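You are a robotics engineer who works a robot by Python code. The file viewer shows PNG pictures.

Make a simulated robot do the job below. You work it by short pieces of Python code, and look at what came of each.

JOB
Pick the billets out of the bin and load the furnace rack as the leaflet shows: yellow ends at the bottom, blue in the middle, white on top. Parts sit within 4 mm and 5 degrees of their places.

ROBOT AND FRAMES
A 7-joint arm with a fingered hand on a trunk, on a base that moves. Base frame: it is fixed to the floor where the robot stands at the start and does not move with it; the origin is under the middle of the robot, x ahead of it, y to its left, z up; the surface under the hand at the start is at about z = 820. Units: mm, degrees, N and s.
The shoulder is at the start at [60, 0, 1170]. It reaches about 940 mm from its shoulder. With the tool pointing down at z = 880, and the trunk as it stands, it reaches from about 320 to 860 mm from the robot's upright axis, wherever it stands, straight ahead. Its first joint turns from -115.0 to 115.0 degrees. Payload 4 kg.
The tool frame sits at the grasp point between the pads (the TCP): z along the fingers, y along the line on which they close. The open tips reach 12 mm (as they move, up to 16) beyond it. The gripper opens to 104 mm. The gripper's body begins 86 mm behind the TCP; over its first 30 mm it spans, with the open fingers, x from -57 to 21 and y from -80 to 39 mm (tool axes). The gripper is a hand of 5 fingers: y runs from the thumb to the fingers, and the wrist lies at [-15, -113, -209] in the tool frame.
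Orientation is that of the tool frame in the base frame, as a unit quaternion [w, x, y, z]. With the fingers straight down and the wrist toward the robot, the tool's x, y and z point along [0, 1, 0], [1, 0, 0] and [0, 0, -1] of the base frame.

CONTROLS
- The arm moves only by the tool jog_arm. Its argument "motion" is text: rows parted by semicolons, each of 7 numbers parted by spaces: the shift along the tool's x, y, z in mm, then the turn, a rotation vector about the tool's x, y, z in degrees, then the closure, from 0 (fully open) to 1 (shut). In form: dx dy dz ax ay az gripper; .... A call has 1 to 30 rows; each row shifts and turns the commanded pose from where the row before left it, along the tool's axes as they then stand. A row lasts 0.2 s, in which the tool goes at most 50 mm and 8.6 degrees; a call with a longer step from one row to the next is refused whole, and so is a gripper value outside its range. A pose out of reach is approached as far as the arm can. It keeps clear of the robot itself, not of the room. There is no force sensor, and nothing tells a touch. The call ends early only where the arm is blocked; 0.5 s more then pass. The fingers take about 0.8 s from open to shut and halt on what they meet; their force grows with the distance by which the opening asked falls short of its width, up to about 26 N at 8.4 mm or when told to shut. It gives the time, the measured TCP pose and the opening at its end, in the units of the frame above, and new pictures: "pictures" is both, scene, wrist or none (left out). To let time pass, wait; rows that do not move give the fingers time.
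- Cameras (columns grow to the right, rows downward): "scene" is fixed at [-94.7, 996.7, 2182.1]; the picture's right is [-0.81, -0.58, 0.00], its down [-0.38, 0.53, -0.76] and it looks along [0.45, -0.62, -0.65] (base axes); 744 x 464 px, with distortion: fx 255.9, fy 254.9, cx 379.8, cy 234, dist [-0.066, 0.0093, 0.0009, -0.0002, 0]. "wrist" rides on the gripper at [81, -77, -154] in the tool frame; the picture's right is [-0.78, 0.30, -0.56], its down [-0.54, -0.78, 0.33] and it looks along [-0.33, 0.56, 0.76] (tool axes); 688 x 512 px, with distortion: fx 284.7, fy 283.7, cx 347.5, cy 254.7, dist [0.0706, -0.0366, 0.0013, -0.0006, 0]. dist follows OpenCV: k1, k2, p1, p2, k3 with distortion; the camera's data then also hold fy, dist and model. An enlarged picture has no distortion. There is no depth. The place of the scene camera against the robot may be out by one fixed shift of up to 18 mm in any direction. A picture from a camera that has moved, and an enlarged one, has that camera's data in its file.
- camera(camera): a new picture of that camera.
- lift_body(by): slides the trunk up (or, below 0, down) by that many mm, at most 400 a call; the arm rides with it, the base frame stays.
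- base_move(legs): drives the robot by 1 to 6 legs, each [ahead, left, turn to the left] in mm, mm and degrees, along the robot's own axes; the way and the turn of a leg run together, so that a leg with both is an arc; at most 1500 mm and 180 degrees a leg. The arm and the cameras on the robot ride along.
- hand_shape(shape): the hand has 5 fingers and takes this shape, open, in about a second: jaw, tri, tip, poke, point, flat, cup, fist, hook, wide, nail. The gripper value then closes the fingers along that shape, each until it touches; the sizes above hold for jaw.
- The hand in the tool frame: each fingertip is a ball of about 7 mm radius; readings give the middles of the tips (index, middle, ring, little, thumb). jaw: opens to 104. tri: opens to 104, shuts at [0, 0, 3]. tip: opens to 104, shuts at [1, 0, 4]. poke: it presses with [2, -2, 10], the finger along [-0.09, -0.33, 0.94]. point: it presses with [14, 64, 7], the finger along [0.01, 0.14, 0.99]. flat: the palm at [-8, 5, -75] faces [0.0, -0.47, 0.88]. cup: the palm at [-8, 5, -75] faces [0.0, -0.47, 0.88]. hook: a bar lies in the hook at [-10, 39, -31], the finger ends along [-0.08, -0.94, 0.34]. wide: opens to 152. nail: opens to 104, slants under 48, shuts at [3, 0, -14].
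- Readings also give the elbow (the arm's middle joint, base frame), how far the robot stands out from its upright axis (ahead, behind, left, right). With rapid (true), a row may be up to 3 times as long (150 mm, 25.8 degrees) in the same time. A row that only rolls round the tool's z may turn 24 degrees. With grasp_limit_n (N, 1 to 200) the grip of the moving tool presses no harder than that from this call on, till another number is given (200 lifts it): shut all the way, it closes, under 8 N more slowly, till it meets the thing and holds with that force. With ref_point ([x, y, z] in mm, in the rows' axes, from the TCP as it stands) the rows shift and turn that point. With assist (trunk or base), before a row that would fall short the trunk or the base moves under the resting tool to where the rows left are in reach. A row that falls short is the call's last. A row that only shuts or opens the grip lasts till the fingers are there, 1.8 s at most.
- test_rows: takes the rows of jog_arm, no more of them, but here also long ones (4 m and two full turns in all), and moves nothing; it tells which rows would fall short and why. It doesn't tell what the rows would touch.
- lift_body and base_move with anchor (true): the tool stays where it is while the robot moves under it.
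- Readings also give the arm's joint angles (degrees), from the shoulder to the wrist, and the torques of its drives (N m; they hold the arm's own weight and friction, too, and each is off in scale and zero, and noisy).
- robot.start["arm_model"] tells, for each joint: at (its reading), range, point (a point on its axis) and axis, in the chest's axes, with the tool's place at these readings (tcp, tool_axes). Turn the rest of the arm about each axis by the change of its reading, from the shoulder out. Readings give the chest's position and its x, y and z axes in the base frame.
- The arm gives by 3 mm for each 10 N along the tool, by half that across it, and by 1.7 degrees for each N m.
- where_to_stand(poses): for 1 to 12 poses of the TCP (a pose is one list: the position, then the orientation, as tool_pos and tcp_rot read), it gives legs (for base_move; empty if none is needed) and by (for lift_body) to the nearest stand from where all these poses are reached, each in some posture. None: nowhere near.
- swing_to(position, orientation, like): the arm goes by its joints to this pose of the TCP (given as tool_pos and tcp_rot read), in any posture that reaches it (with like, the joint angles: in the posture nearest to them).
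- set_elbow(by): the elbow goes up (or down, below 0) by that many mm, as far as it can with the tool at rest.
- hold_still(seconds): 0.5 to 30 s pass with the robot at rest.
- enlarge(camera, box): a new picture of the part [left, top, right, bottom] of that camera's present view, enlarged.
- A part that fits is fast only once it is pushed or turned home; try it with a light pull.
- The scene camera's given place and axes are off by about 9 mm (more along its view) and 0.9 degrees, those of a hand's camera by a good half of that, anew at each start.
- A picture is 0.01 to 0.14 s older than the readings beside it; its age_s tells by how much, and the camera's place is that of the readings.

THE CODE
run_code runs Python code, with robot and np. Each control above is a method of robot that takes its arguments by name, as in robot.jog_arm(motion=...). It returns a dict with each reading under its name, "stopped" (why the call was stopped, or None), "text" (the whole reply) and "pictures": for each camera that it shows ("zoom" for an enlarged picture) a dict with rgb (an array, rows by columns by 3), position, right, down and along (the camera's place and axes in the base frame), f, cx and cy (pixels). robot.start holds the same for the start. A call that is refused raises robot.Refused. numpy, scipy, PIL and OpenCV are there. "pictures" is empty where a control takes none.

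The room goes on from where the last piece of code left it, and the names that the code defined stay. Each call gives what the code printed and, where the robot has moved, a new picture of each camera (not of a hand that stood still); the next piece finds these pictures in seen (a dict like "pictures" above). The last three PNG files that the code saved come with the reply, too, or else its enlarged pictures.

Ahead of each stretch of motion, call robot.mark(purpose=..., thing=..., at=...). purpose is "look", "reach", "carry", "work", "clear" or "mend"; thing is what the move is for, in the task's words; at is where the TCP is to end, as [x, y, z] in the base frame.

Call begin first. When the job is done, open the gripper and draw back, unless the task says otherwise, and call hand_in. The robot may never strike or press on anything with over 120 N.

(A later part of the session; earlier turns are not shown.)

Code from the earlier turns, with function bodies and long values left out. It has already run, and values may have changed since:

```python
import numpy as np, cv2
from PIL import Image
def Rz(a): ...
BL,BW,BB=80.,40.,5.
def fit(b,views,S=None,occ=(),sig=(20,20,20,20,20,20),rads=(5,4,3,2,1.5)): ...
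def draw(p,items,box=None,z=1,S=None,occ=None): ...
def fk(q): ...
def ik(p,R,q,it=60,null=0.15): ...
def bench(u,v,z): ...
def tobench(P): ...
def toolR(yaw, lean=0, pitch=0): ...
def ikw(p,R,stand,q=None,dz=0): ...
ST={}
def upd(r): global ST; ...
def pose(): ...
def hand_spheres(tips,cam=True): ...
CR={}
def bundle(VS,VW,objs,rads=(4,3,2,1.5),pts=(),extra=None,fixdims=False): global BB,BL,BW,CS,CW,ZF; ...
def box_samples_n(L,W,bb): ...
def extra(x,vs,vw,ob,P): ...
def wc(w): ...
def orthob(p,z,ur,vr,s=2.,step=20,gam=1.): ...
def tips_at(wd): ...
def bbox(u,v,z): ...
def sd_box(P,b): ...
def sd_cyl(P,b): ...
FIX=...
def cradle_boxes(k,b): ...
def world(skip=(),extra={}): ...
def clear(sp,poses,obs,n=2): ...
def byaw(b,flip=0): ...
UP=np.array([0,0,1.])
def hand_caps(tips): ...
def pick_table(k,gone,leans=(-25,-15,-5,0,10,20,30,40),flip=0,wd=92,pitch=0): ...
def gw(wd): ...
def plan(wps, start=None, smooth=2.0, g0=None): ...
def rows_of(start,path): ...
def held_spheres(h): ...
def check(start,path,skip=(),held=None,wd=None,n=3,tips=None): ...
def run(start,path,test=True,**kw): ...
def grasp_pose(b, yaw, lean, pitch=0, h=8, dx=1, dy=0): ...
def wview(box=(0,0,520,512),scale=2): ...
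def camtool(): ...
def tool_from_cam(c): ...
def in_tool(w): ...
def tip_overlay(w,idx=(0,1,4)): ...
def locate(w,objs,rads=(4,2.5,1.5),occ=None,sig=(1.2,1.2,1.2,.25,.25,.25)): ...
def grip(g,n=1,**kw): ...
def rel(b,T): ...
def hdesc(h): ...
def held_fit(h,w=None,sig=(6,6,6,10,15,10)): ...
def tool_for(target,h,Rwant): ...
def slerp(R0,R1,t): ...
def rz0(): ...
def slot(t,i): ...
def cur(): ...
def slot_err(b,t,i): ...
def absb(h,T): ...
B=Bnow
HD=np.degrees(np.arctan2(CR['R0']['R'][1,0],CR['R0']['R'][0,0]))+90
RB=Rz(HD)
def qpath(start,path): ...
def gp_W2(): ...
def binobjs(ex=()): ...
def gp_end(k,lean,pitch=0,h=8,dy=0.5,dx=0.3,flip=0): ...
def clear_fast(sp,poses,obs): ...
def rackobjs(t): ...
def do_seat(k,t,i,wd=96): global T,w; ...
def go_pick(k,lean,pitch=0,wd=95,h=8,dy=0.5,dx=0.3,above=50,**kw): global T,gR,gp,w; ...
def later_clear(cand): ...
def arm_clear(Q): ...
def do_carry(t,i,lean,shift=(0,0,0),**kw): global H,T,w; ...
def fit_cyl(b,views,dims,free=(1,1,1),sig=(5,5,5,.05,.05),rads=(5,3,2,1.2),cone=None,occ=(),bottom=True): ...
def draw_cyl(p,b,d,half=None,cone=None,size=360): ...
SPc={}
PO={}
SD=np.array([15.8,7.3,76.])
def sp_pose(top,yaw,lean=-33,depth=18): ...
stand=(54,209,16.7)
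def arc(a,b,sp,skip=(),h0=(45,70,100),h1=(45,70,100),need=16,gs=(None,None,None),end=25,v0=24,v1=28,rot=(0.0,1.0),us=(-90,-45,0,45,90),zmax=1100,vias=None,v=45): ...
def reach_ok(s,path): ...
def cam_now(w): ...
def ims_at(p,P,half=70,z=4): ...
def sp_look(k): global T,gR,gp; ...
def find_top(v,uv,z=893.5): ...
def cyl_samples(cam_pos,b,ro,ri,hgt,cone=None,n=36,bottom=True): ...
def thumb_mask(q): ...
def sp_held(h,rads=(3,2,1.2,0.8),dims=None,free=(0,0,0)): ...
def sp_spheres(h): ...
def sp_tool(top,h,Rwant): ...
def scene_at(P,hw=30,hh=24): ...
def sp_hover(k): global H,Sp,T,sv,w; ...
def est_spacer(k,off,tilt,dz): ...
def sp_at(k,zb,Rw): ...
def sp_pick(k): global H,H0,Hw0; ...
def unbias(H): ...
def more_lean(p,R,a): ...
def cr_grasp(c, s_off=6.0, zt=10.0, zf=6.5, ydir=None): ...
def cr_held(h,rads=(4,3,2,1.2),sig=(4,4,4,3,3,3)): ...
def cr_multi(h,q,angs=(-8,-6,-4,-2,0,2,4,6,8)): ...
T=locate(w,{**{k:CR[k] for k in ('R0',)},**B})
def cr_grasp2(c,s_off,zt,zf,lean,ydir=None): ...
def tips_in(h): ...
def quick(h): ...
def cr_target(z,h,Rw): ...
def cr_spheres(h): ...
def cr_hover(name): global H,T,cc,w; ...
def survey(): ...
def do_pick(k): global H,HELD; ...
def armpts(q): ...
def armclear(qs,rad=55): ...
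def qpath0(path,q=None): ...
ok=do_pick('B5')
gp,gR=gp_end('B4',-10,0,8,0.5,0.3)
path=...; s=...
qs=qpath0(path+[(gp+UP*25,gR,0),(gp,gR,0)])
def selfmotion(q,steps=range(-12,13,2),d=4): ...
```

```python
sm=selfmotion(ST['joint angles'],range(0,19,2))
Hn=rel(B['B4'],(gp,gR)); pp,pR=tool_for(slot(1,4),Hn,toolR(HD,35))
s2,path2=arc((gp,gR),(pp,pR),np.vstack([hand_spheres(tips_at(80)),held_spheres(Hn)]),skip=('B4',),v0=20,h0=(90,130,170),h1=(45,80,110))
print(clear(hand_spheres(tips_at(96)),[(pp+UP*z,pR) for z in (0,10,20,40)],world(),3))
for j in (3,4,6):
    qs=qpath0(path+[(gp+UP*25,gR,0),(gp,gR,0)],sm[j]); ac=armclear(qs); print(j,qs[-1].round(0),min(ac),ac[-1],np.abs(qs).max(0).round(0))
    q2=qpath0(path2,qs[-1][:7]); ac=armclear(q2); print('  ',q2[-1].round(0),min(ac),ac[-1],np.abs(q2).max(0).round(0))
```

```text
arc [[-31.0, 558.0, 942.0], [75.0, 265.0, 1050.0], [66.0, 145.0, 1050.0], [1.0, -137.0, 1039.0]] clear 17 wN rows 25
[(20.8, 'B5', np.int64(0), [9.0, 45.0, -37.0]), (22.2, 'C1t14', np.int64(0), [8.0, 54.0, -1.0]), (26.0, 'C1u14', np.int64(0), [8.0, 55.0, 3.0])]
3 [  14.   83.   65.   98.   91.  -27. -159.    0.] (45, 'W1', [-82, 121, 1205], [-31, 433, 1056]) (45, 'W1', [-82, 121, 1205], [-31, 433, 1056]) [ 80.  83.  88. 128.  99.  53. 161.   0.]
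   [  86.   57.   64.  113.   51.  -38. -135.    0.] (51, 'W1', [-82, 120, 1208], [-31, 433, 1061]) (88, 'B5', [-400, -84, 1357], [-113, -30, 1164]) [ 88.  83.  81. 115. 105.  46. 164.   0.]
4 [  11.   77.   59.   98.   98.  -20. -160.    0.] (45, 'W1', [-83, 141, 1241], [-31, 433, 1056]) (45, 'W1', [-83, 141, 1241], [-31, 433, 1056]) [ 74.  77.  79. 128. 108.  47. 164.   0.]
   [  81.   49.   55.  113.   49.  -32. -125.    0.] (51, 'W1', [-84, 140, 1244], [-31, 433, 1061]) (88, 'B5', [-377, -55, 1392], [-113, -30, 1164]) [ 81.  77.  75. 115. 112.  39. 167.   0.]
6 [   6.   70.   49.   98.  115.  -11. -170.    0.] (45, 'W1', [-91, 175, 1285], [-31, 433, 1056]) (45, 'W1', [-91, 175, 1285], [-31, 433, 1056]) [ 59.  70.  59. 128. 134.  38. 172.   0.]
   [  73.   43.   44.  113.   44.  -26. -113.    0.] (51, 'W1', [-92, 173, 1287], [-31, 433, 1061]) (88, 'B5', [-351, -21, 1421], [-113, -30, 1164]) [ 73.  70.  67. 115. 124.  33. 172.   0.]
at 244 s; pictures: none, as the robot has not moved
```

```python
robot.mark(purpose='clear',thing='blue billet',at=(T[0]+UP*55).tolist())
s,path=plan([(T[0]+UP*55,T[1],None,28)],start=T); r=run(s,path)
w=wview(); ob=rackobjs(1); occ={k:b for k,b in ob.items() if 'S' not in b}
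T=locate(w,{k:b for k,b in ob.items() if k!='B5'},occ=occ)
b,q=fit(B['B5'],[wc(w)],S=box_samples_n(BL,BW,BB),occ=[v for j,v in occ.items() if j!='B5'],sig=(3,3,3,2,2,2),rads=(3,2,1.5)); print('B5',slot_err(b,1,3),q)
Image.fromarray(draw(wc(w),{**ob,'B5':b})).save('a.png')
robot.mark(purpose='reach',thing='blue billet',at=gp.tolist())
r=upd(robot.set_elbow(by=160)); print(r['stopped'],r['joint angles'],r['elbow'],r['tool_pos'])
w=wview(); T=locate(w,ob,occ=occ)
go_pick('B4',-10,h=8,above=60,h0=(5,20,45))
print(armclear([ST['joint angles']]))
```

```text
t=245.3 rows=4 stopped=None pos=[ 590.9   77.4 1017.3] err=[ 1.6 -3.4  2. ] [-0.1 -0.  -0. ] deg width=96.7 q=[88, 81, 90, 121, 46, -73, -151]
locate n=656 med=0.46 in=0.79 dv=[-2.01 -0.86 -0.84 -0.03 -0.07  0.06] tool-reading=[-1.69  3.55 -1.83] [0.03 0.05 0.04]
B5 off (u,v,z)=[-0.4 -0.1 -0.1] turn=[0.1 0.2 0.5] (110, 0.44, 0.87)
None [83.5, 53.4, 72.0, 121.4, 52.6, -51.5, -130.3] [218.2, -37.2, 1374.5] [590.3, 79.9, 1017.2]
locate n=767 med=0.55 in=0.72 dv=[-2.87  0.2  -2.15 -0.02 -0.01  0.01] tool-reading=[-0.7   1.78 -1.79] [ 0.12  0.05 -0.03]
arc [[1.0, -63.0, 1020.0], [-13.0, 145.0, 1050.0], [-13.0, 265.0, 1050.0], [-31.0, 558.0, 927.0]] clear 21 postL rows 18
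[(17.1, 'wN', 17, [-0.0, -56.0, -2.0]), (21.1, 'postL', 6, [8.0, 55.0, 3.0]), (32.6, 'B5', 0, [8.0, 55.0, 3.0])]
t=251.6 rows=18 stopped=None pos=[381.1 662.7 914.9] err=[-0.2 -4.8  2.6] [-0.3  0.  -0.1] deg width=96.2 q=[18, 80, 74, 101, 96, -34, -161]
locate n=347 med=0.41 in=0.82 dv=[-0.43  1.74 -2.45 -0.05 -0.15 -0.15] tool-reading=[-0.16 -0.95 -0.69] [-0.22  0.13  0.14]
B4 refit moved [-0.1 -0.1  0. ] (103, 0.26, 0.94)
clear [(3.3, 'B4', np.int64(0), [-0.0, -53.0, -13.0]), (15.9, 'wN', np.int64(0), [-0.0, -56.0, -2.0]), (46.9, 'W1', np.int64(2), [-0.0, -51.0, -18.0]), (58.3, 'wL', np.int64(0), [8.0, 55.0, 3.0])]
[(108, 'W1', [-90, 102, 1227], [-33, 431, 1119])]
at 252 s; pictures: scene, wrist, a.png, b.png
```

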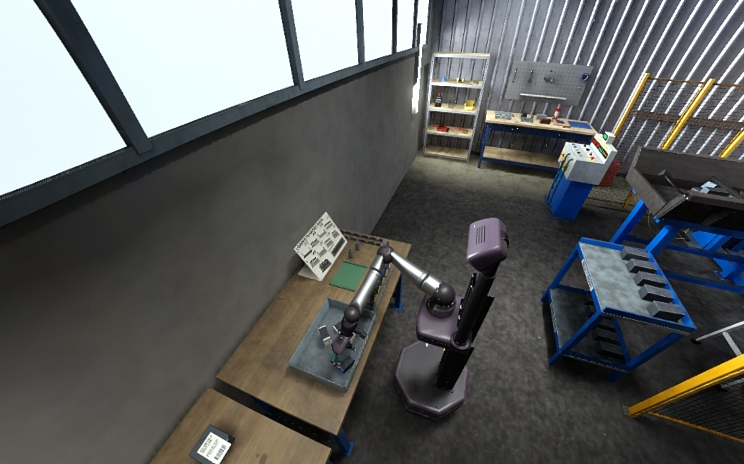

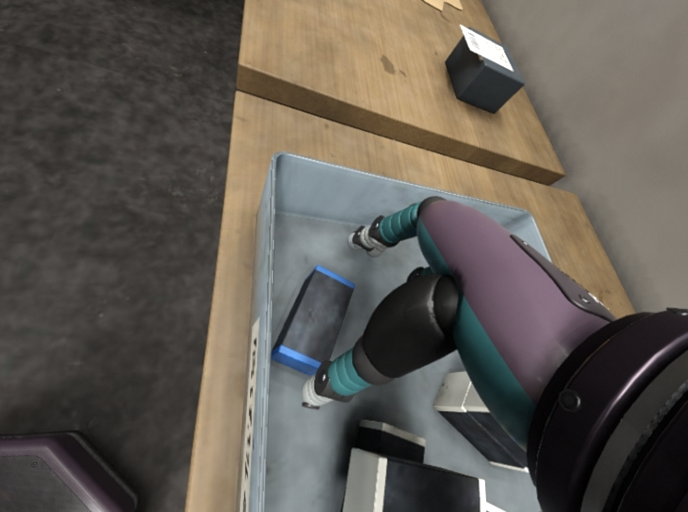

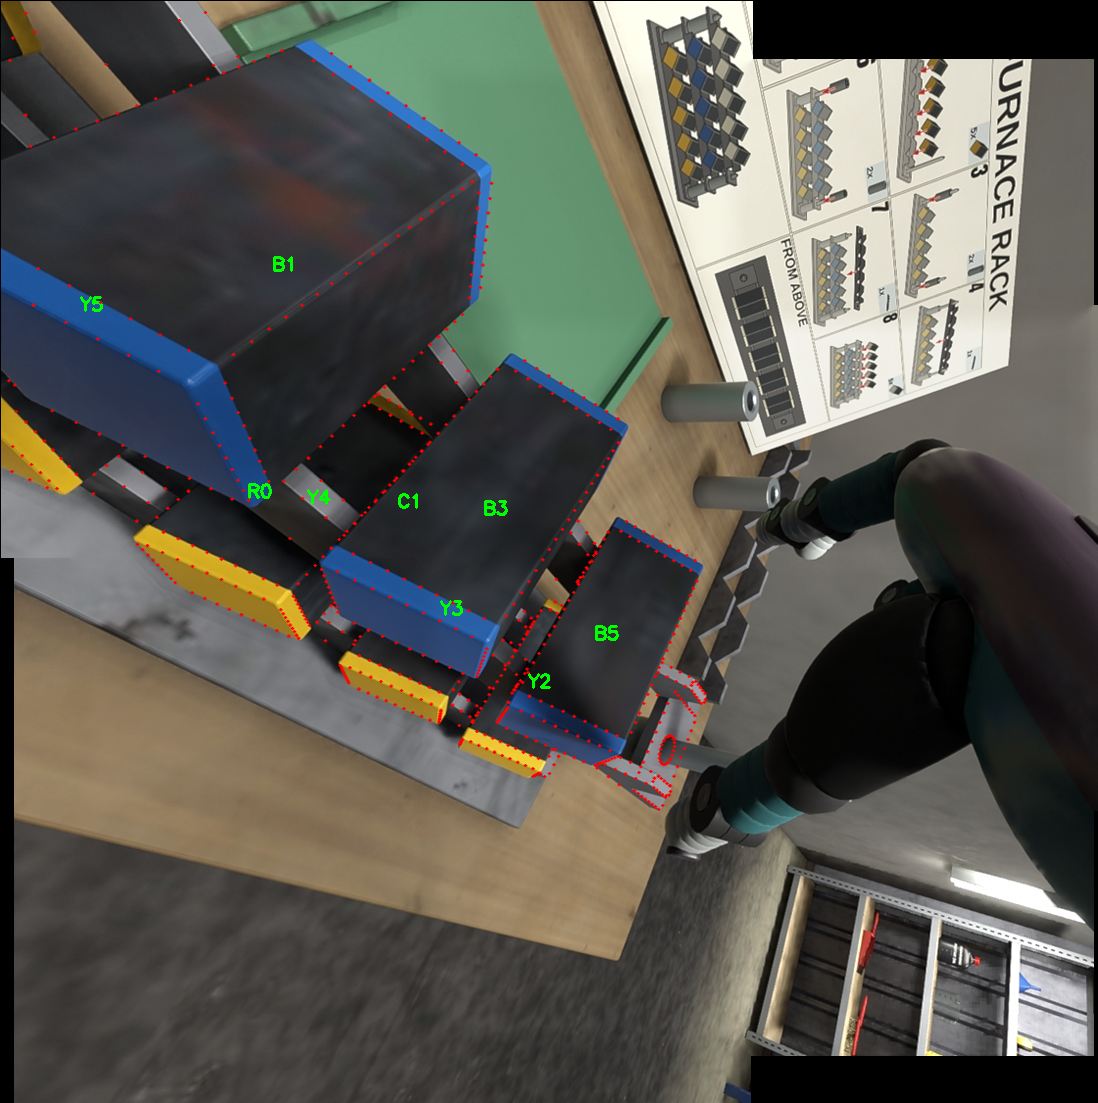

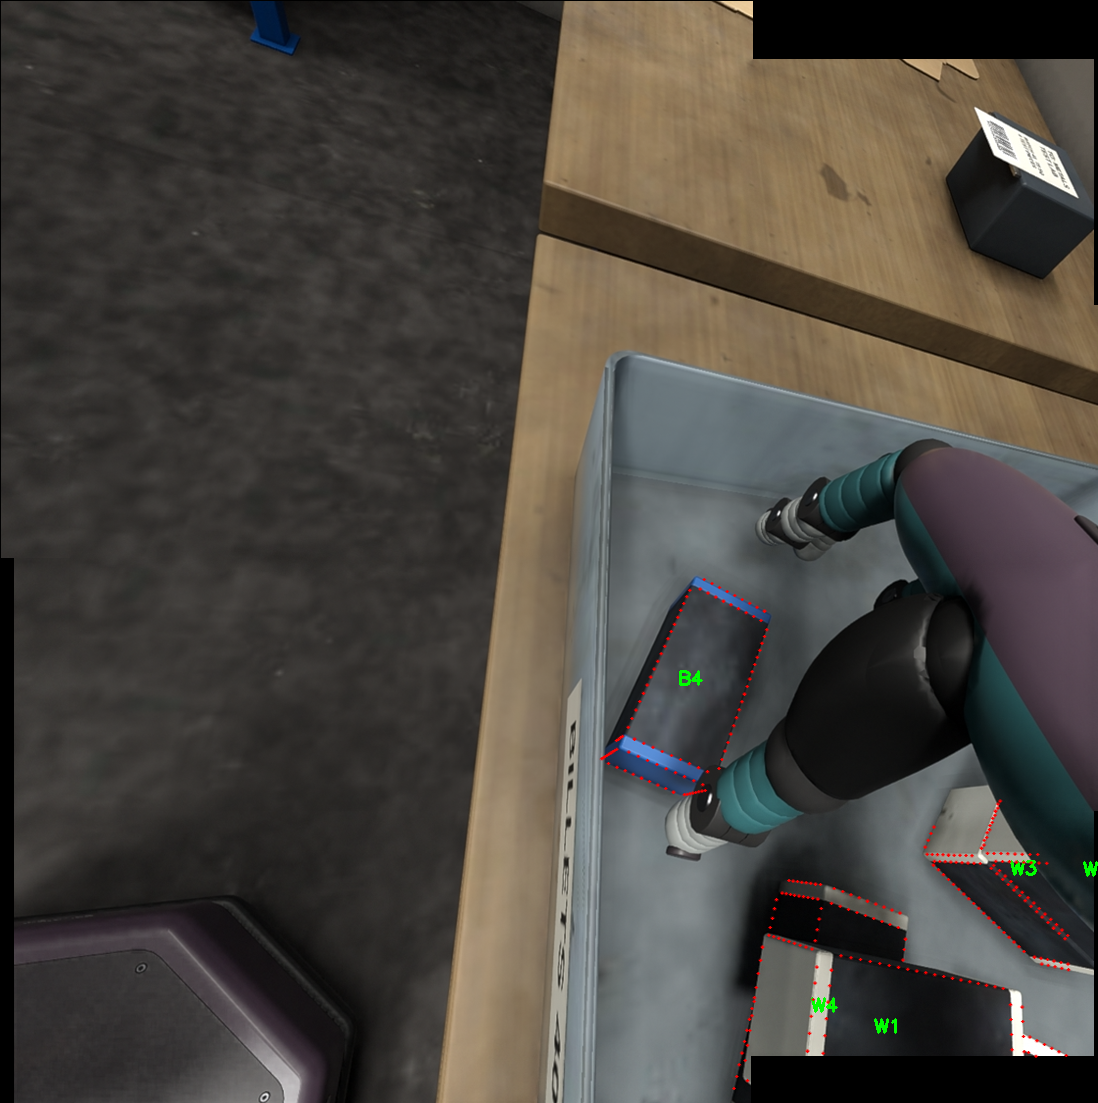

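```python
B['B5']=slot(1,3)
ok=do_pick('B4'); print(armclear([ST['joint angles']]))
if ok: do_carry(1,4,35,v0=20,h0=(100,130,170),h1=(45,80,110))
print(armclear([ST['joint angles']]))
```

```text
t=253.3 rows=6 stopped=None pos=[380.3 671.3 852.4] err=[-1.   3.8  0.1] [0.3 0.1 0. ] deg width=96.2 q=[16, 86, 68, 98, 87, -29, -158]
grip t=255.0 80.1 [[7.9, 47.6, 6.1], [-9.2, 43.5, 3.6], [-24.9, -7.1, -61.2], [-35.8, -7.1, -66.8], [-0.1, -43.7, 2.9]] [380.9, 669.0, 852.4] None
tips before [8.4, 51.3, 4.5] [-9.1, 56.3, 4.0] [0.0, -56.8, 2.4]
held c=[-0.2  1.3 10.9] axis off x -0.3 z -0.1 deg, roll -10.1 (92, 0.27, 0.98)
ok True
[(47, 'W1', [-83, 112, 1190], [-33, 432, 1057])]
arc [[-31.0, 558.0, 952.0], [-61.0, 265.0, 1075.0], [-56.0, 145.0, 1075.0], [-1.0, -137.0, 1039.0]] clear 17 wN rows 26
t=261.7 rows=26 stopped=None pos=[609.8  10.7 979.7] err=[ 0.9  0.3 -4.1] [0.3 0.2 0.1] deg width=75.9 q=[92, 68, 74, 113, 52, -47, -146]
[[8.7, 46.7, 5.5], [-8.2, 45.8, 4.4], [-24.8, -4.1, -64.5], [-37.1, -5.9, -71.0], [2.5, -44.1, 3.4]]
held c=[ 1.3  1.8 11.5] axis off x -0.9 z 1.8 deg, roll -12.3 (79, 0.37, 0.86)
locate n=590 med=0.52 in=0.81 dv=[-1.59 -0.93 -1.65 -0.1  -0.02 -0.01] tool-reading=[-1.03  2.86 -2.26] [ 0.08  0.05 -0.12]
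to go [ -1.64  -4.37 -17.21] [ 1.77 -1.39  1.58] clear at seat [(21.0, 'C1t14', np.int64(0), [8.0, 54.0, -1.0]), (22.2, 'B5', np.int64(0), [8.0, 50.0, -20.0])]
[(86, 'B5', [-427, -118, 1293], [-114, -32, 1162])]
at 262 s; pictures: scene, wrist, b.png, a.png
```

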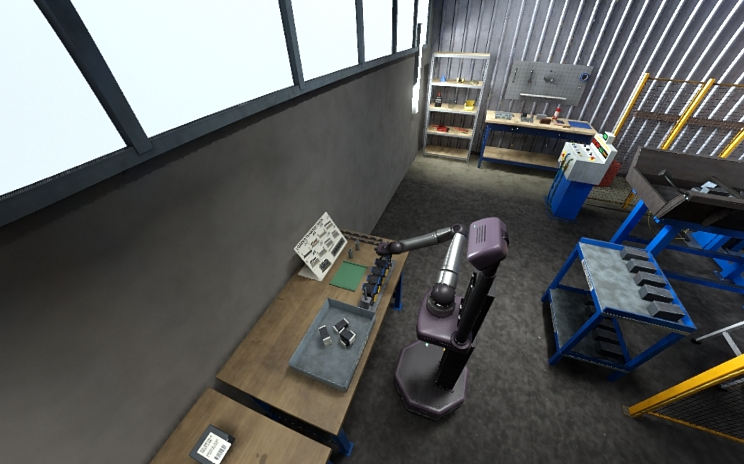

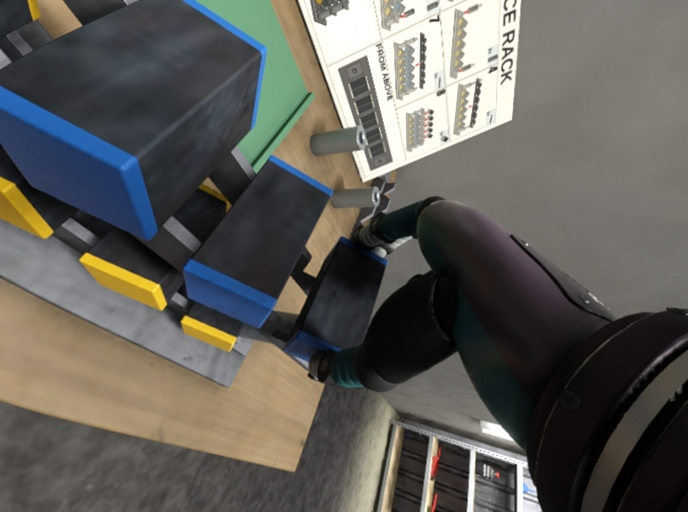

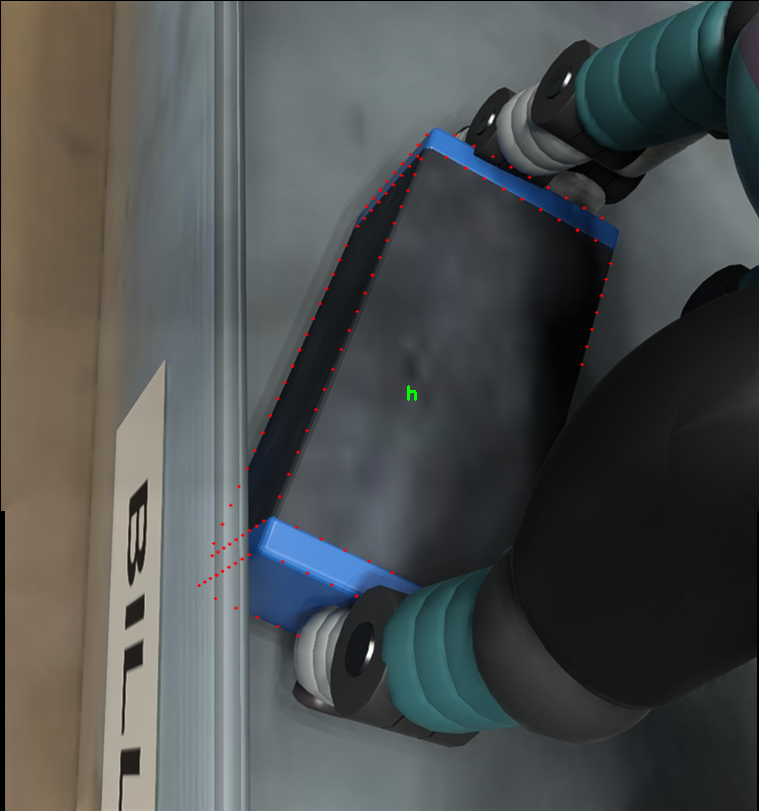

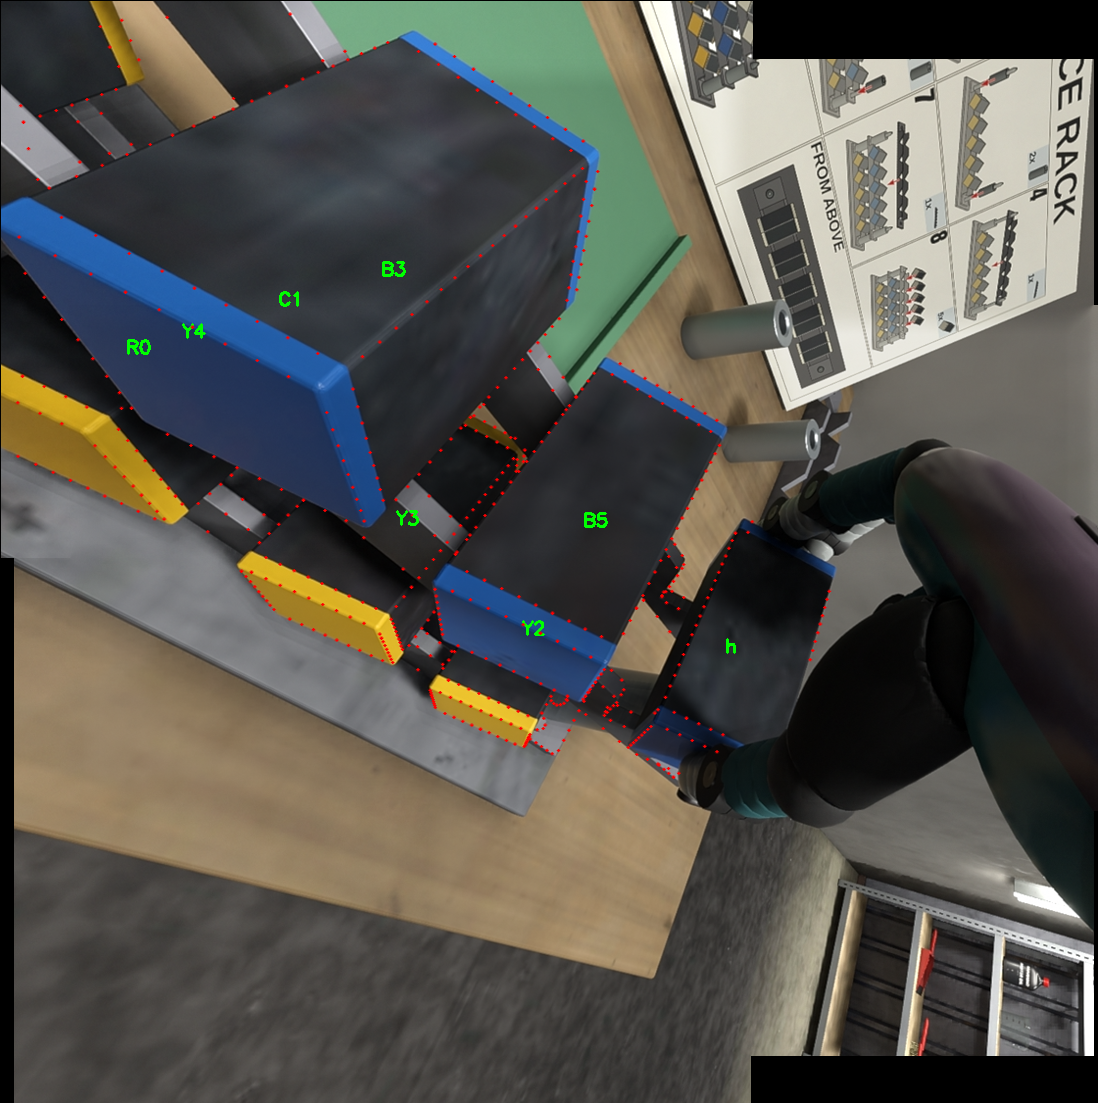

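```python
do_seat('B4',1,4)
print(stand,SPc,{k:tobench(v['c']) for k,v in CR.items()})
```

```text
t=263.0 rows=4 stopped=None pos=[609.2   8.6 964.6] err=[ 0.7 -0.3  5.4] [-0.2 -0.2  0.1] deg width=75.9 q=[93, 71, 73, 113, 49, -43, -147]
grip t=264.7 94.0 [[9.3, 54.4, 4.3], [-8.2, 56.0, 4.0], [-25.4, -6.9, -54.9], [-36.2, -7.0, -61.9], [1.1, -56.9, 2.3]] [607.8, 5.3, 961.3] None
locate n=571 med=0.53 in=0.76 dv=[-3.68 -0.59 -1.03 -0.06  0.15 -0.13] tool-reading=[-0.33  2.7  -2.36] [-0.06  0.07  0.04]
held c=[1.4 4.2 9.9] axis off x -0.8 z 2.0 deg, roll -11.4 (86, 0.31, 0.95)
SEATED B4 off (u,v,z)=[1.1 0.4 0. ] turn=[0.5 0.1 0.1]
(54, 209, 16.7) {'S1': {'c': array([879.65,  62.37, 894.33]), 'R': array([[ 1.,  0., -0.],
       [ 0.,  1.,  0.],
       [ 0., -0.,  1.]])}, 'S2': {'c': array([893.55, -31.38, 894.46]), 'R': array([[ 1.,  0., -0.],
       [ 0.,  1.,  0.],
       [ 0., -0.,  1.]])}, 'S3': {'c': array([512.07, 338.22, 911.76]), 'R': array([[1., 0., 0.],
       [0., 1., 0.],
       [0., 0., 1.]])}, 'S4': {'c': array([629.36, -53.95, 911.76]), 'R': array([[1., 0., 0.],
       [0., 1., 0.],
       [0., 0., 1.]])}} {'R0': array([  0.  ,   0.  , 827.76]), 'C1': array([ -0.48,   0.5 , 912.48]), 'C2': array([ 292.79, -374.75,  817.24])}
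at 265 s; pictures: scene, wrist, a.png
```

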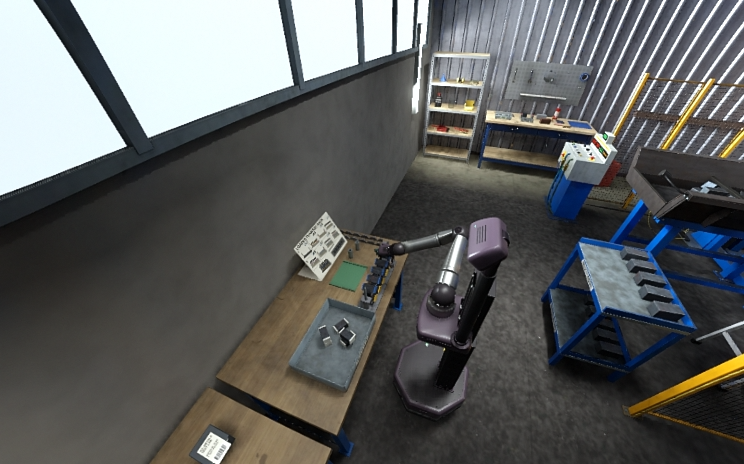

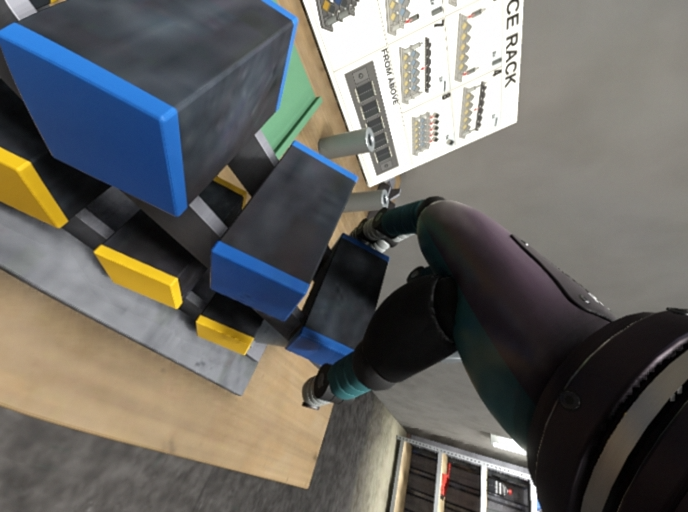

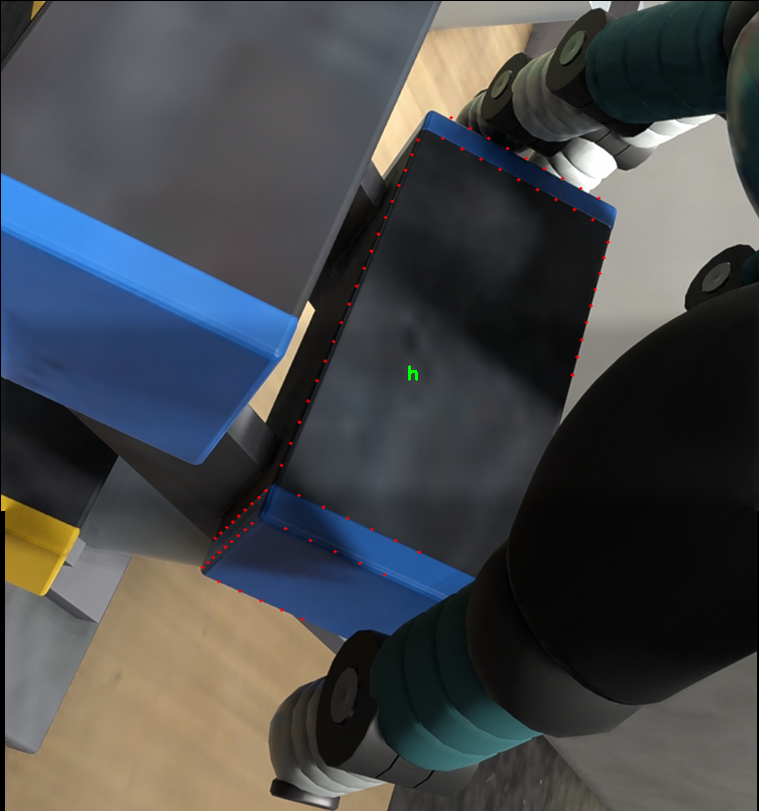

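```python
print(FIX['leaflet'],tobench(FIX['leaflet']['c']),tobench(FIX['table']['c']),FIX['table']['half'],CR['C2'])
```

```text
{'c': array([1025.95,  171.5 ,  949.5 ]), 'R': array([[ 0.29,  0.48, -0.83],
       [-0.96,  0.14, -0.25],
       [ 0.  ,  0.87,  0.5 ]]), 'half': array([212.16, 150.34,   2.  ])} [ 444.44 -102.38  949.5 ] [223.5 230.  799.4] [336.5 670.   19.4] {'c': array([ 958.77, -132.92,  817.24]), 'R': array([[ 0.96, -0.29, -0.  ],
       [ 0.29,  0.96, -0.  ],
       [ 0.  ,  0.  ,  1.  ]]), 'S': array([[-181.78,  -28.81,   29.25, ...,   -1.  ,    0.  ,    1.  ],
       [-178.01,  -28.81,   29.25, ...,   -1.  ,    0.  ,    1.  ],
       [-174.25,  -28.81,   29.25, ...,   -1.  ,    0.  ,    1.  ],
       ...,
       [ 209.4 ,   -6.57,    7.41, ...,    0.  ,    1.  ,    1.  ],
       [ 211.2 ,   -4.78,    7.41, ...,    0.  ,    1.  ,    1.  ],
       [ 212.35,   -2.51,    7.41, ...,    0.  ,    1.  ,    1.  ]], shape=(616, 13))}
at 265 s; pictures: none, as the robot has not moved
```

```python
z1=robot.enlarge(camera='scene',box=[290,205,420,310])['pictures']['zoom']; Image.fromarray(z1['rgb']).save('a.png')
z2=robot.enlarge(camera='scene',box=[340,200,620,440])['pictures']['zoom']; Image.fromarray(z2['rgb']).save('b.png')
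```

```text
at 265 s; pictures: a.png, b.png
```

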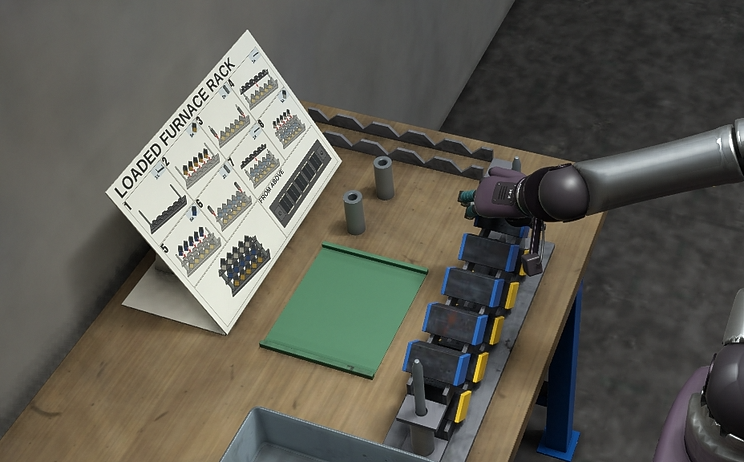

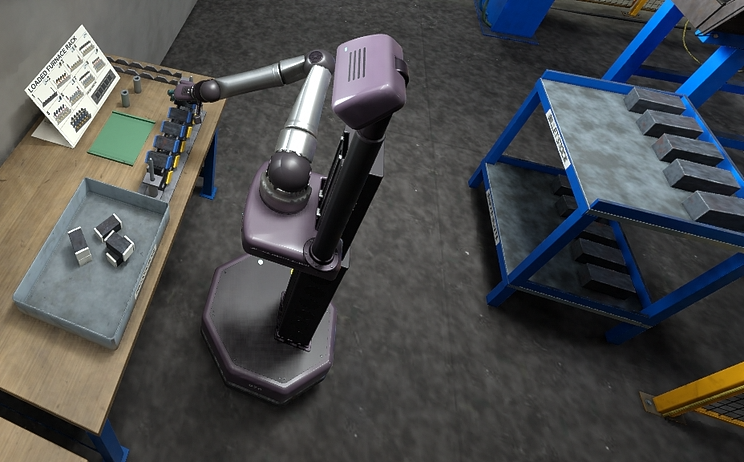

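```python
P={}
for k in('S1','S2'):
    for y in (-45,-20,0,25): P[k+'_%d'%y]=sp_pose(SPc[k]['c'],HD+y)
P['pR']=sp_pose(np.r_[PO['postR']['c'][:2],1000],HD-45,-31); P['pRh']=sp_pose(np.r_[PO['postR']['c'][:2],1120],HD-45,-31)
P['pL']=sp_pose(np.r_[PO['postL']['c'][:2],1000],HD+25,-31); P['pLh']=sp_pose(np.r_[PO['postL']['c'][:2],1120],HD+25,-31)
P['C2']=(CR['C2']['c']+UP*14,toolR(HD-90,-9)); P['C2p']=(bench(0,0,1010),toolR(HD,-9)); P['C2ph']=(bench(0,0,1085),toolR(HD,-9))
for su,sv_ in ((-480,-100),(-440,-100),(-420,-100),(-440,0),(-440,-200),(-480,-200)):
    b=bench(su,sv_,0); print((su,sv_))
    for k,(p,R) in P.items():
        q,e=ikw(p,R,(b[0],b[1],HD)); print('   ',k,q.round(0).astype(int).tolist(),round(e,1))
```

```text
(-480, -100)
    S1_-45 [8, 64, 0, 78, 5, -10, 43] 0.0
    S1_-20 [36, 75, 37, 69, -4, 6, -1] 0.0
    S1_0 [36, 81, 41, 54, 9, 29, -31] 0.0
    S1_25 [23, 95, 35, 12, 14, 70, -45] 0.0
    S2_-45 [27, 66, 14, 76, -1, -8, 30] 0.0
    S2_-20 [45, 78, 41, 63, 2, 14, -16] 0.0
    S2_0 [41, 84, 38, 45, 13, 40, -38] 0.0
    S2_25 [22, 108, 34, 2, 16, 94, -45] 204.9
    pR [34, 27, 11, 133, -14, -26, 45] 0.0
    pRh [34, 4, 12, 130, 90, 8, -54] 0.0
    pL [16, 49, 48, 110, 9, -2, -14] 0.0
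    pLh [5, 24, 32, 108, 49, 19, -36] 0.0
    C2 [12, 98, -32, 7, -5, 62, 92] 0.0
    C2p [-8, 19, 2, 126, -9, -3, 22] 0.0
    C2ph [-17, 8, -7, 123, 10, 12, 4] 0.0
(-440, -100)
    S1_-45 [9, 60, 1, 88, 3, -16, 44] 0.0
    S1_-20 [40, 72, 39, 79, -8, 0, 2] 0.0
    S1_0 [42, 78, 44, 66, 7, 24, -32] 0.0
    S1_25 [32, 85, 37, 39, 13, 57, -50] 0.0
    S2_-45 [30, 63, 15, 85, -4, -13, 32] 0.0
    S2_-20 [51, 76, 44, 74, -1, 10, -16] 0.0
    S2_0 [47, 79, 40, 58, 13, 35, -41] 0.0
    S2_25 [35, 91, 35, 23, 14, 71, -53] 0.0
    pR [36, 24, 9, 140, -19, -30, 48] 0.0
    pRh [-12, -2, -39, 136, 88, 11, -55] 0.0
    pL [16, 46, 49, 118, 4, -7, -7] 0.0
    pLh [5, 19, 33, 115, 58, 18, -42] 0.0
    C2 [2, 87, -39, 39, 3, 46, 90] 0.0
    C2p [-18, 14, -7, 133, -16, -6, 31] 0.0
    C2ph [-27, 2, -16, 130, 3, 11, 11] 0.0
(-420, -100)
    S1_-45 [10, 59, 1, 92, 2, -19, 45] 0.0
    S1_-20 [43, 70, 39, 84, -11, -2, 4] 0.0
    S1_0 [45, 77, 45, 71, 6, 21, -33] 0.0
    S1_25 [36, 82, 37, 47, 14, 54, -52] 0.0
    S2_-45 [32, 61, 16, 90, -6, -16, 33] 0.0
    S2_-20 [54, 75, 45, 78, -3, 8, -15] 0.0
    S2_0 [50, 78, 41, 63, 13, 32, -43] 0.0
    S2_25 [39, 87, 35, 35, 14, 66, -55] 0.0
    pR [36, 22, 7, 143, -23, -32, 49] 0.0
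    pRh [-41, -12, -66, 139, 50, 2, -22] 0.0
    pL [16, 44, 49, 121, 1, -10, -2] 0.0
    pLh [2, 16, 31, 118, 65, 18, -47] 0.0
    C2 [-1, 84, -41, 47, 5, 41, 89] 0.0
    C2p [-26, 12, -14, 137, -19, -7, 35] 0.0
    C2ph [-30, -2, -17, 133, -5, 11, 20] 0.0
(-440, 0)
    S1_-45 [30, 64, 16, 82, -3, -11, 30] 0.0
    S1_-20 [49, 76, 43, 70, 1, 12, -17] 0.0
    S1_0 [45, 81, 39, 53, 13, 37, -40] 0.0
    S1_25 [29, 100, 33, 2, 15, 82, -50] 6.8
    S2_-45 [47, 69, 28, 75, -6, -3, 16] 0.0
    S2_-20 [54, 79, 41, 59, 10, 24, -29] 0.0
    S2_0 [47, 86, 36, 36, 15, 52, -44] 0.0
    S2_25 [24, 116, 35, 2, 18, 115, -44] 339.2
    pR [82, 36, 42, 129, -24, -16, 27] 0.0
    pRh [40, 8, -4, 126, 79, 25, -58] 0.0
    pL [40, 50, 58, 123, 20, -1, -38] 0.0
    pLh [3, 13, 12, 120, 68, 35, -60] 0.0
    C2 [18, 94, -33, 18, -3, 52, 84] 0.0
    C2p [54, 20, 48, 134, 12, -3, -21] 0.0
    C2ph [-2, 1, -12, 130, 47, 18, -48] 0.0
(-440, -200)
    S1_-45 [-13, 61, -14, 89, 11, -15, 56] 0.0
    S1_-20 [24, 66, 28, 84, -9, -8, 19] 0.0
    S1_0 [35, 76, 45, 73, -1, 13, -19] 0.0
    S1_25 [28, 82, 40, 51, 12, 45, -45] 0.0
    S2_-45 [8, 59, 0, 91, 2, -18, 45] 0.0
    S2_-20 [41, 70, 39, 83, -10, -2, 4] 0.0
    S2_0 [44, 77, 45, 70, 6, 21, -32] 0.0
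    S2_25 [34, 83, 37, 46, 13, 54, -51] 0.0
    pR [-32, 26, -37, 144, -8, -32, 69] 0.0
    pRh [-2, -6, -4, 140, -92, 6, 142] 0.0
    pL [-10, 44, 35, 108, 2, -8, 11] 0.0
    pLh [-15, 26, 28, 105, 34, 10, -11] 0.0
    C2 [-11, 85, -43, 46, 7, 47, 96] 0.0
    C2p [-62, 22, -36, 127, -19, -1, 54] 0.0
    C2ph [-48, 8, -19, 124, -34, 15, 63] 0.0
(-480, -200)
    S1_-45 [-12, 65, -15, 79, 12, -9, 55] 0.0
    S1_-20 [22, 70, 28, 74, -5, -3, 15] 0.0
    S1_0 [30, 79, 42, 61, 3, 19, -21] 0.0
    S1_25 [21, 87, 37, 33, 13, 53, -43] 0.0
    S2_-45 [7, 63, 0, 82, 5, -12, 44] 0.0
    S2_-20 [37, 73, 38, 73, -6, 3, 1] 0.0
    S2_0 [38, 80, 42, 59, 8, 27, -31] 0.0
    S2_25 [27, 90, 36, 26, 13, 63, -47] 0.0
    pR [-27, 28, -31, 137, -7, -28, 67] 0.0
    pRh [-30, 1, -33, 133, -96, 6, 147] 0.0
    pL [-7, 48, 36, 101, 6, -3, 3] 0.0
    pLh [-15, 30, 25, 98, 33, 14, -11] 0.0
    C2 [-3, 91, -39, 26, 1, 58, 98] 0.0
    C2p [-49, 24, -25, 121, -15, 0, 46] 0.0
    C2ph [-44, 13, -19, 117, -20, 14, 47] 0.0
at 265 s; pictures: none, as the robot has not moved
```

```python
def simq(poses,q,su,sv_,dz=0,hd=None):
    b=bench(su,sv_,1171.5+dz); A=Rz(HD if hd is None else hd); out=[]
    for x in poses:
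        q,e=ik((x[0]-b)@A,A.T@x[1],q[:7],it=10,null=0.0); out.append(np.r_[q,e])
    return np.array(out)
def seg(a,*bs):
    return plan([(b[0],b[1],0,45) for b in bs],start=a)[1]
up=lambda P,h:(P[0]+UP*h,P[1])
qnow=np.array(ST['joint angles'],float)
for su,sv_,dz in ((-430,-110,0),(-420,-130,60),(-410,-130,100)):
    print('stand',su,sv_,dz)
    a=(T[0]+UP*110,T[1]); q=simq(seg(T,a),qnow,-480,220)[-1]
    a=(a[0]+RB@np.array([su+480,sv_-220,dz]),a[1])
    C2h=(bench(120,-375,1085),toolR(HD-90,-9))
    seq=[('S2',[up(P['S2_-45'],50),P['S2_-45']]),('pR',[up(P['S2_-45'],120),P['pRh'],P['pR']]),('S1',[up(P['pR'],70),up(P['S1_-20'],80),P['S1_-20']]),('pL',[up(P['S1_-20'],120),P['pLh'],P['pL']]),('C2',[up(P['pL'],70),up(P['C2'],120),P['C2']]),('C2p',[up(P['C2'],60),C2h,P['C2ph'],P['C2p']])]
    for n,bs in seq:
        qs=simq(seg(a,*bs),q,su,sv_,dz); st=np.abs(np.diff(np.vstack([q,qs])[:,:7],axis=0)).max(); q=qs[-1]; a=bs[-1]
        print('  ',n,q.round(0).astype(int).tolist(),'maxstep %.0f'%st,'err %.1f'%qs[:,7].max(),'max',np.abs(qs[:,:7]).max(0).round(0).astype(int).tolist())
```

```text
stand -430 -110 0
   S2 [64, 99, 79, 88, 42, -44, -77, 0] maxstep 7 err 0.0 max [95, 99, 81, 109, 72, 47, 157]
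   pR [97, 86, 85, 142, 45, -61, -65, 0] maxstep 11 err 0.0 max [99, 98, 106, 142, 72, 64, 81]
   S1 [57, 97, 77, 82, 68, -30, -111, 0] maxstep 10 err 0.0 max [97, 97, 96, 142, 72, 61, 111]
   pL [32, 82, 82, 119, 63, -40, -93, 0] maxstep 8 err 0.0 max [59, 96, 97, 119, 86, 46, 113]
   C2 [33, 92, 61, 44, 70, -71, -65, 0] maxstep 11 err 0.0 max [54, 92, 90, 120, 76, 78, 95]
   C2p [55, 62, 88, 135, 69, -58, -83, 0] maxstep 9 err 0.0 max [73, 91, 103, 135, 86, 85, 91]
stand -420 -130 60
   S2 [64, 109, 78, 87, 31, -44, -75, 0] maxstep 8 err 0.0 max [95, 109, 80, 110, 71, 49, 157]
   pR [96, 99, 72, 143, 27, -66, -64, 0] maxstep 12 err 0.0 max [96, 107, 97, 145, 55, 70, 78]
   S1 [55, 103, 74, 81, 56, -27, -104, 0] maxstep 10 err 0.0 max [95, 103, 86, 144, 60, 68, 104]
   pL [29, 93, 78, 117, 49, -43, -88, 0] maxstep 8 err 0.0 max [58, 102, 91, 119, 70, 47, 105]
   C2 [33, 100, 67, 43, 59, -71, -62, 0] maxstep 10 err 0.0 max [52, 100, 85, 122, 63, 80, 89]
   C2p [48, 77, 80, 136, 53, -68, -77, 0] maxstep 10 err 0.0 max [69, 99, 95, 136, 72, 92, 82]
stand -410 -130 100
   S2 [65, 115, 78, 86, 26, -42, -76, 0] maxstep 9 err 0.0 max [95, 115, 80, 110, 71, 48, 157]
   pR [100, 106, 64, 141, 17, -64, -67, 0] maxstep 11 err 0.0 max [100, 114, 89, 146, 44, 71, 78]
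   S1 [56, 108, 72, 80, 51, -25, -102, 0] maxstep 10 err 0.0 max [100, 108, 79, 144, 54, 67, 102]
   pL [29, 100, 75, 117, 41, -43, -88, 0] maxstep 8 err 0.0 max [59, 107, 87, 120, 61, 48, 102]
   C2 [33, 106, 72, 41, 52, -71, -61, 0] maxstep 10 err 0.0 max [54, 106, 82, 123, 55, 80, 88]
   C2p [47, 86, 75, 137, 42, -72, -76, 0] maxstep 10 err 0.0 max [69, 105, 90, 138, 63, 95, 80]
at 265 s; pictures: none, as the robot has not moved
```

```python
def armclear2(qs,su,sv_,dz=0,rad=55,skip=('floor',),segs=((1,3),(3,5))):
    c=bench(su,sv_,1171.5+dz); A=Rz(HD); obs=world(skip=skip); out=[]
    for q in qs:
        P_=c+fk(np.array(q[:7],float))[2]@A.T; S=np.array([np.r_[P_[a]+(P_[b]-P_[a])*t,rad] for a,b in segs for t in np.linspace(0,1,10)])
        d=clear_fast(S,[(np.zeros(3),np.eye(3))],obs); out.append((round(float(d[0])),d[1],tobench(P_[3]).round().astype(int).tolist()))
    return out
sm=selfmotion(qnow,range(0,19,2))
su,sv_,dz=-430,-110,0
for j in (0,2,4):
    print('start',sm[j].round(0))
    a=(T[0]+UP*110,T[1]); q=simq(seg(T,a),sm[j],-480,220)[-1]
    a=(a[0]+RB@np.array([su+480,sv_-220,dz]),a[1])
    for n,bs in seq:
        qs=simq(seg(a,*bs),q,su,sv_,dz); st=np.abs(np.diff(np.vstack([q,qs])[:,:7],axis=0)).max(); q=qs[-1]; a=bs[-1]
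        print('  ',n,q.round(0).astype(int).tolist(),'maxstep %.0f'%st,'err %.1f'%qs[:,7].max(),min(armclear2(qs,su,sv_,dz)))
```

```text
start [  94.   71.   72.  113.   48.  -43. -146.]
   S2 [64, 99, 79, 88, 42, -44, -77, 0] maxstep 7 err 0.0 (40, 'postR', [-219, -421, 1115])
   pR [97, 86, 85, 142, 45, -61, -65, 0] maxstep 11 err 0.0 (44, 'postR', [-219, -423, 1122])
   S1 [57, 97, 77, 82, 68, -30, -111, 0] maxstep 10 err 0.0 (40, 'postR', [-180, -401, 1130])
   pL [32, 82, 82, 119, 63, -40, -93, 0] maxstep 8 err 0.0 (45, 'postR', [-180, -403, 1137])
   C2 [33, 92, 61, 44, 70, -71, -65, 0] maxstep 11 err 0.0 (67, 'postR', [-79, -303, 1161])
   C2p [55, 62, 88, 135, 69, -58, -83, 0] maxstep 9 err 0.0 (74, 'postR', [-80, -306, 1168])
start [  86.   56.   58.  113.   44.  -31. -128.]
   S2 [59, 86, 64, 88, 44, -34, -61, 0] maxstep 8 err 0.0 (43, 'postR', [-193, -411, 1198])
   pR [92, 63, 75, 142, 40, -45, -44, 0] maxstep 16 err 0.0 (48, 'postR', [-194, -411, 1208])
   S1 [47, 77, 50, 82, 72, -8, -87, 0] maxstep 16 err 0.0 (52, 'postR', [-137, -359, 1251])
   pL [26, 60, 66, 119, 57, -19, -69, 0] maxstep 31 err 0.0 (59, 'postR', [-137, -353, 1268])
   C2 [24, 83, 27, 44, 103, -58, -64, 0] maxstep 14 err 0.0 (83, 'postR', [-54, -252, 1217])
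   C2p [25, 18, 42, 135, 60, -14, -49, 0] maxstep 42 err 0.0 (91, 'postR', [-56, -253, 1226])
start [  76.   47.   43.  113.   34.  -23. -107.]
   S2 [55, 78, 54, 88, 42, -27, -48, 0] maxstep 8 err 0.0 (45, 'postR', [-173, -391, 1244])
   pR [89, 55, 71, 142, 35, -40, -33, 0] maxstep 15 err 0.0 (50, 'postR', [-175, -388, 1256])
   S1 [43, 73, 44, 82, 58, -4, -68, 0] maxstep 10 err 0.0 (54, 'postR', [-127, -340, 1273])
   pL [25, 59, 65, 119, 55, -18, -67, 0] maxstep 18 err 0.0 (61, 'postR', [-127, -333, 1288])
   C2 [23, 82, 25, 44, 105, -57, -65, 0] maxstep 13 err 0.0 (84, 'postR', [-52, -247, 1219])
   C2p [23, 17, 40, 135, 59, -13, -47, 0] maxstep 45 err 0.0 (91, 'postR', [-54, -248, 1228])
at 265 s; pictures: none, as the robot has not moved
```

```python
su,sv_=-430,-110
here=tobench(np.r_[ST['robot x, y, heading'][:2],0]); D=np.array([su-here[0],sv_-here[1],0]); print(here,D)
gp,gR=sp_pose(SPc['S2']['c'],HD-45)
pre=(gp+UP*125-RB@D,gR)
s,path=plan([(T[0]+T[1][:,1]*2.5+UP*12,T[1],None,20),(T[0]+T[1][:,1]*2.5+UP*60,T[1],None,30),(bench(60,-80,1075),slerp(T[1],gR,.35),gw(80),45),(pre[0],gR,gw(54),45)],start=T)
print(len(path),check(s,path,wd=94,n=4),reach_ok(s,path))
qs=qpath0(path); print(qs[-1].round(0),min(armclear2(qs,-480,220)))
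sp=hand_spheres(tips_at(54))
print('base move',clear(sp,[(pre[0]+RB@D*t,gR) for t in np.linspace(0,1,20)],world(),3),min(min(armclear2(qs[-1:],here[0]+D[0]*t,here[1]+D[1]*t)) for t in np.linspace(0,1,15)))
q2=simq(seg((pre[0]+RB@D,gR),(gp,gR)),qs[-1],su,sv_); print(q2[-1].round(0),min(armclear2(q2,su,sv_)))
print('at grasp',clear(sp,[(gp+UP*z,gR) for z in (0,15,30,60)],world(),4))
```

```text
[-475.45  212.17    0.  ] [  45.45 -322.17    0.  ]
15 [(0.4, 'B4', 0, [8.0, 53.0, -6.0]), (20.5, 'C1t14', 0, [8.0, 54.0, 3.0]), (23.1, 'B5', 0, [8.0, 51.0, -14.0]), (25.4, 'C1u14', 0, [8.0, 54.0, 3.0])] True
[ 64.  82.  83.  92.  62. -47. -81.   0.] (99, None, [-442, -98, 1320])
base move [(93.9, 'S1', np.int64(12), [-10.0, 36.0, 4.0]), (93.9, 'S2', np.int64(17), [-10.0, 36.0, 4.0]), (108.1, 'postR', np.int64(14), [-15.0, -97.0, -188.0])] (99, None, [-265, -101, 1221])
[ 63.  95.  75.  88.  43. -41. -73.   0.] (41, 'postR', [-212, -422, 1139])
at grasp [(9.8, 'S2', np.int64(0), [-0.0, -34.0, -24.0]), (37.0, 'C2t12', np.int64(0), [-44.0, 28.0, -38.0]), (45.1, 'table', np.int64(0), [-10.0, 36.0, 4.0]), (45.7, 'C2u12', np.int64(0), [-44.0, 28.0, -38.0])]
at 265 s; pictures: scene, wrist
```

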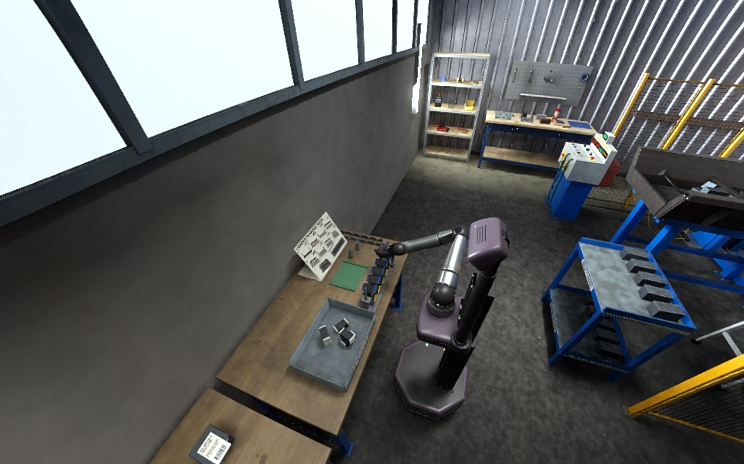

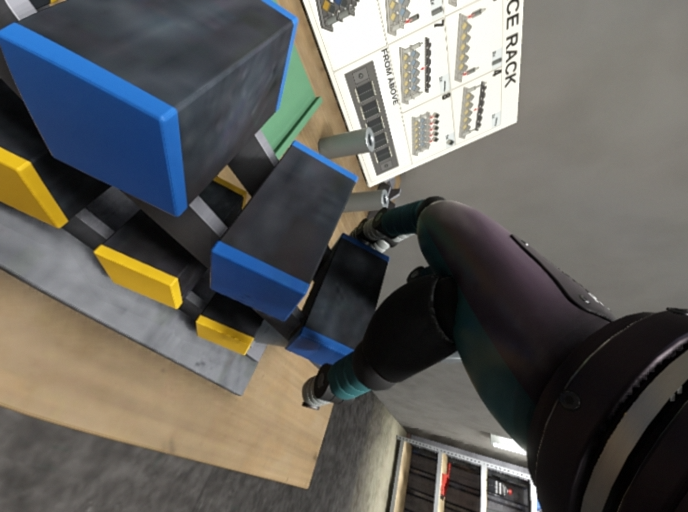

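```python
robot.mark(purpose='reach',thing='spacer',at=gp.tolist())
s,path=plan([(T[0]+T[1][:,1]*3+UP*8,T[1],gw(99),12),(T[0]+T[1][:,1]*3+UP*60,T[1],None,30),(bench(60,-80,1075),slerp(T[1],gR,.35),gw(80),45),(pre[0],gR,gw(54),45)],start=T)
r=run(s,path)
hd=ST['robot x, y, heading'][2]; d=Rz(-hd)@(RB@D)
r=upd(robot.base_move(legs=[[float(d[0]),float(d[1]),0.0]])); print(r['stopped'],r['robot x, y, heading'],r['tool_pos'],r['time_s'],tobench(np.r_[r['robot x, y, heading'][:2],0]))
stand=tuple(r['robot x, y, heading'])
print(pose()[0]-gp)
w=wview(); v=wc(w)
for k in('S1','S2'):
    b,d_,q=fit_cyl(SPc[k],[v],SD,free=(0,0,0),sig=(4,4,.7,.05,.05)); print(k,'moved',b['c']-SPc[k]['c'],q)
Image.fromarray(draw(v,{'C2':CR['C2']})).save('b.png'); Image.fromarray(draw_cyl(v,b,SD,size=500)).save('a.png')
```

```text
t=268.1 rows=15 stopped=None pos=[ 758.8  262.4 1007.6] err=[1.3 0.1 3.4] [0.3 0.1 0. ] deg width=54.1 q=[64, 82, 83, 92, 63, -47, -82]
None [187.7, -84.5, 16.6] [894.9, -36.0, 1009.2] 270.6 [-432.02 -107.29    0.  ]
[  1.5   -2.66 129.98]
S1 moved [ 1.72  0.15 -1.51] (114, 0.5, 0.89)
S2 moved [1.2  0.08 0.02] (5, 0.06, 1.0)
at 271 s; pictures: scene, wrist, b.png, a.png
```

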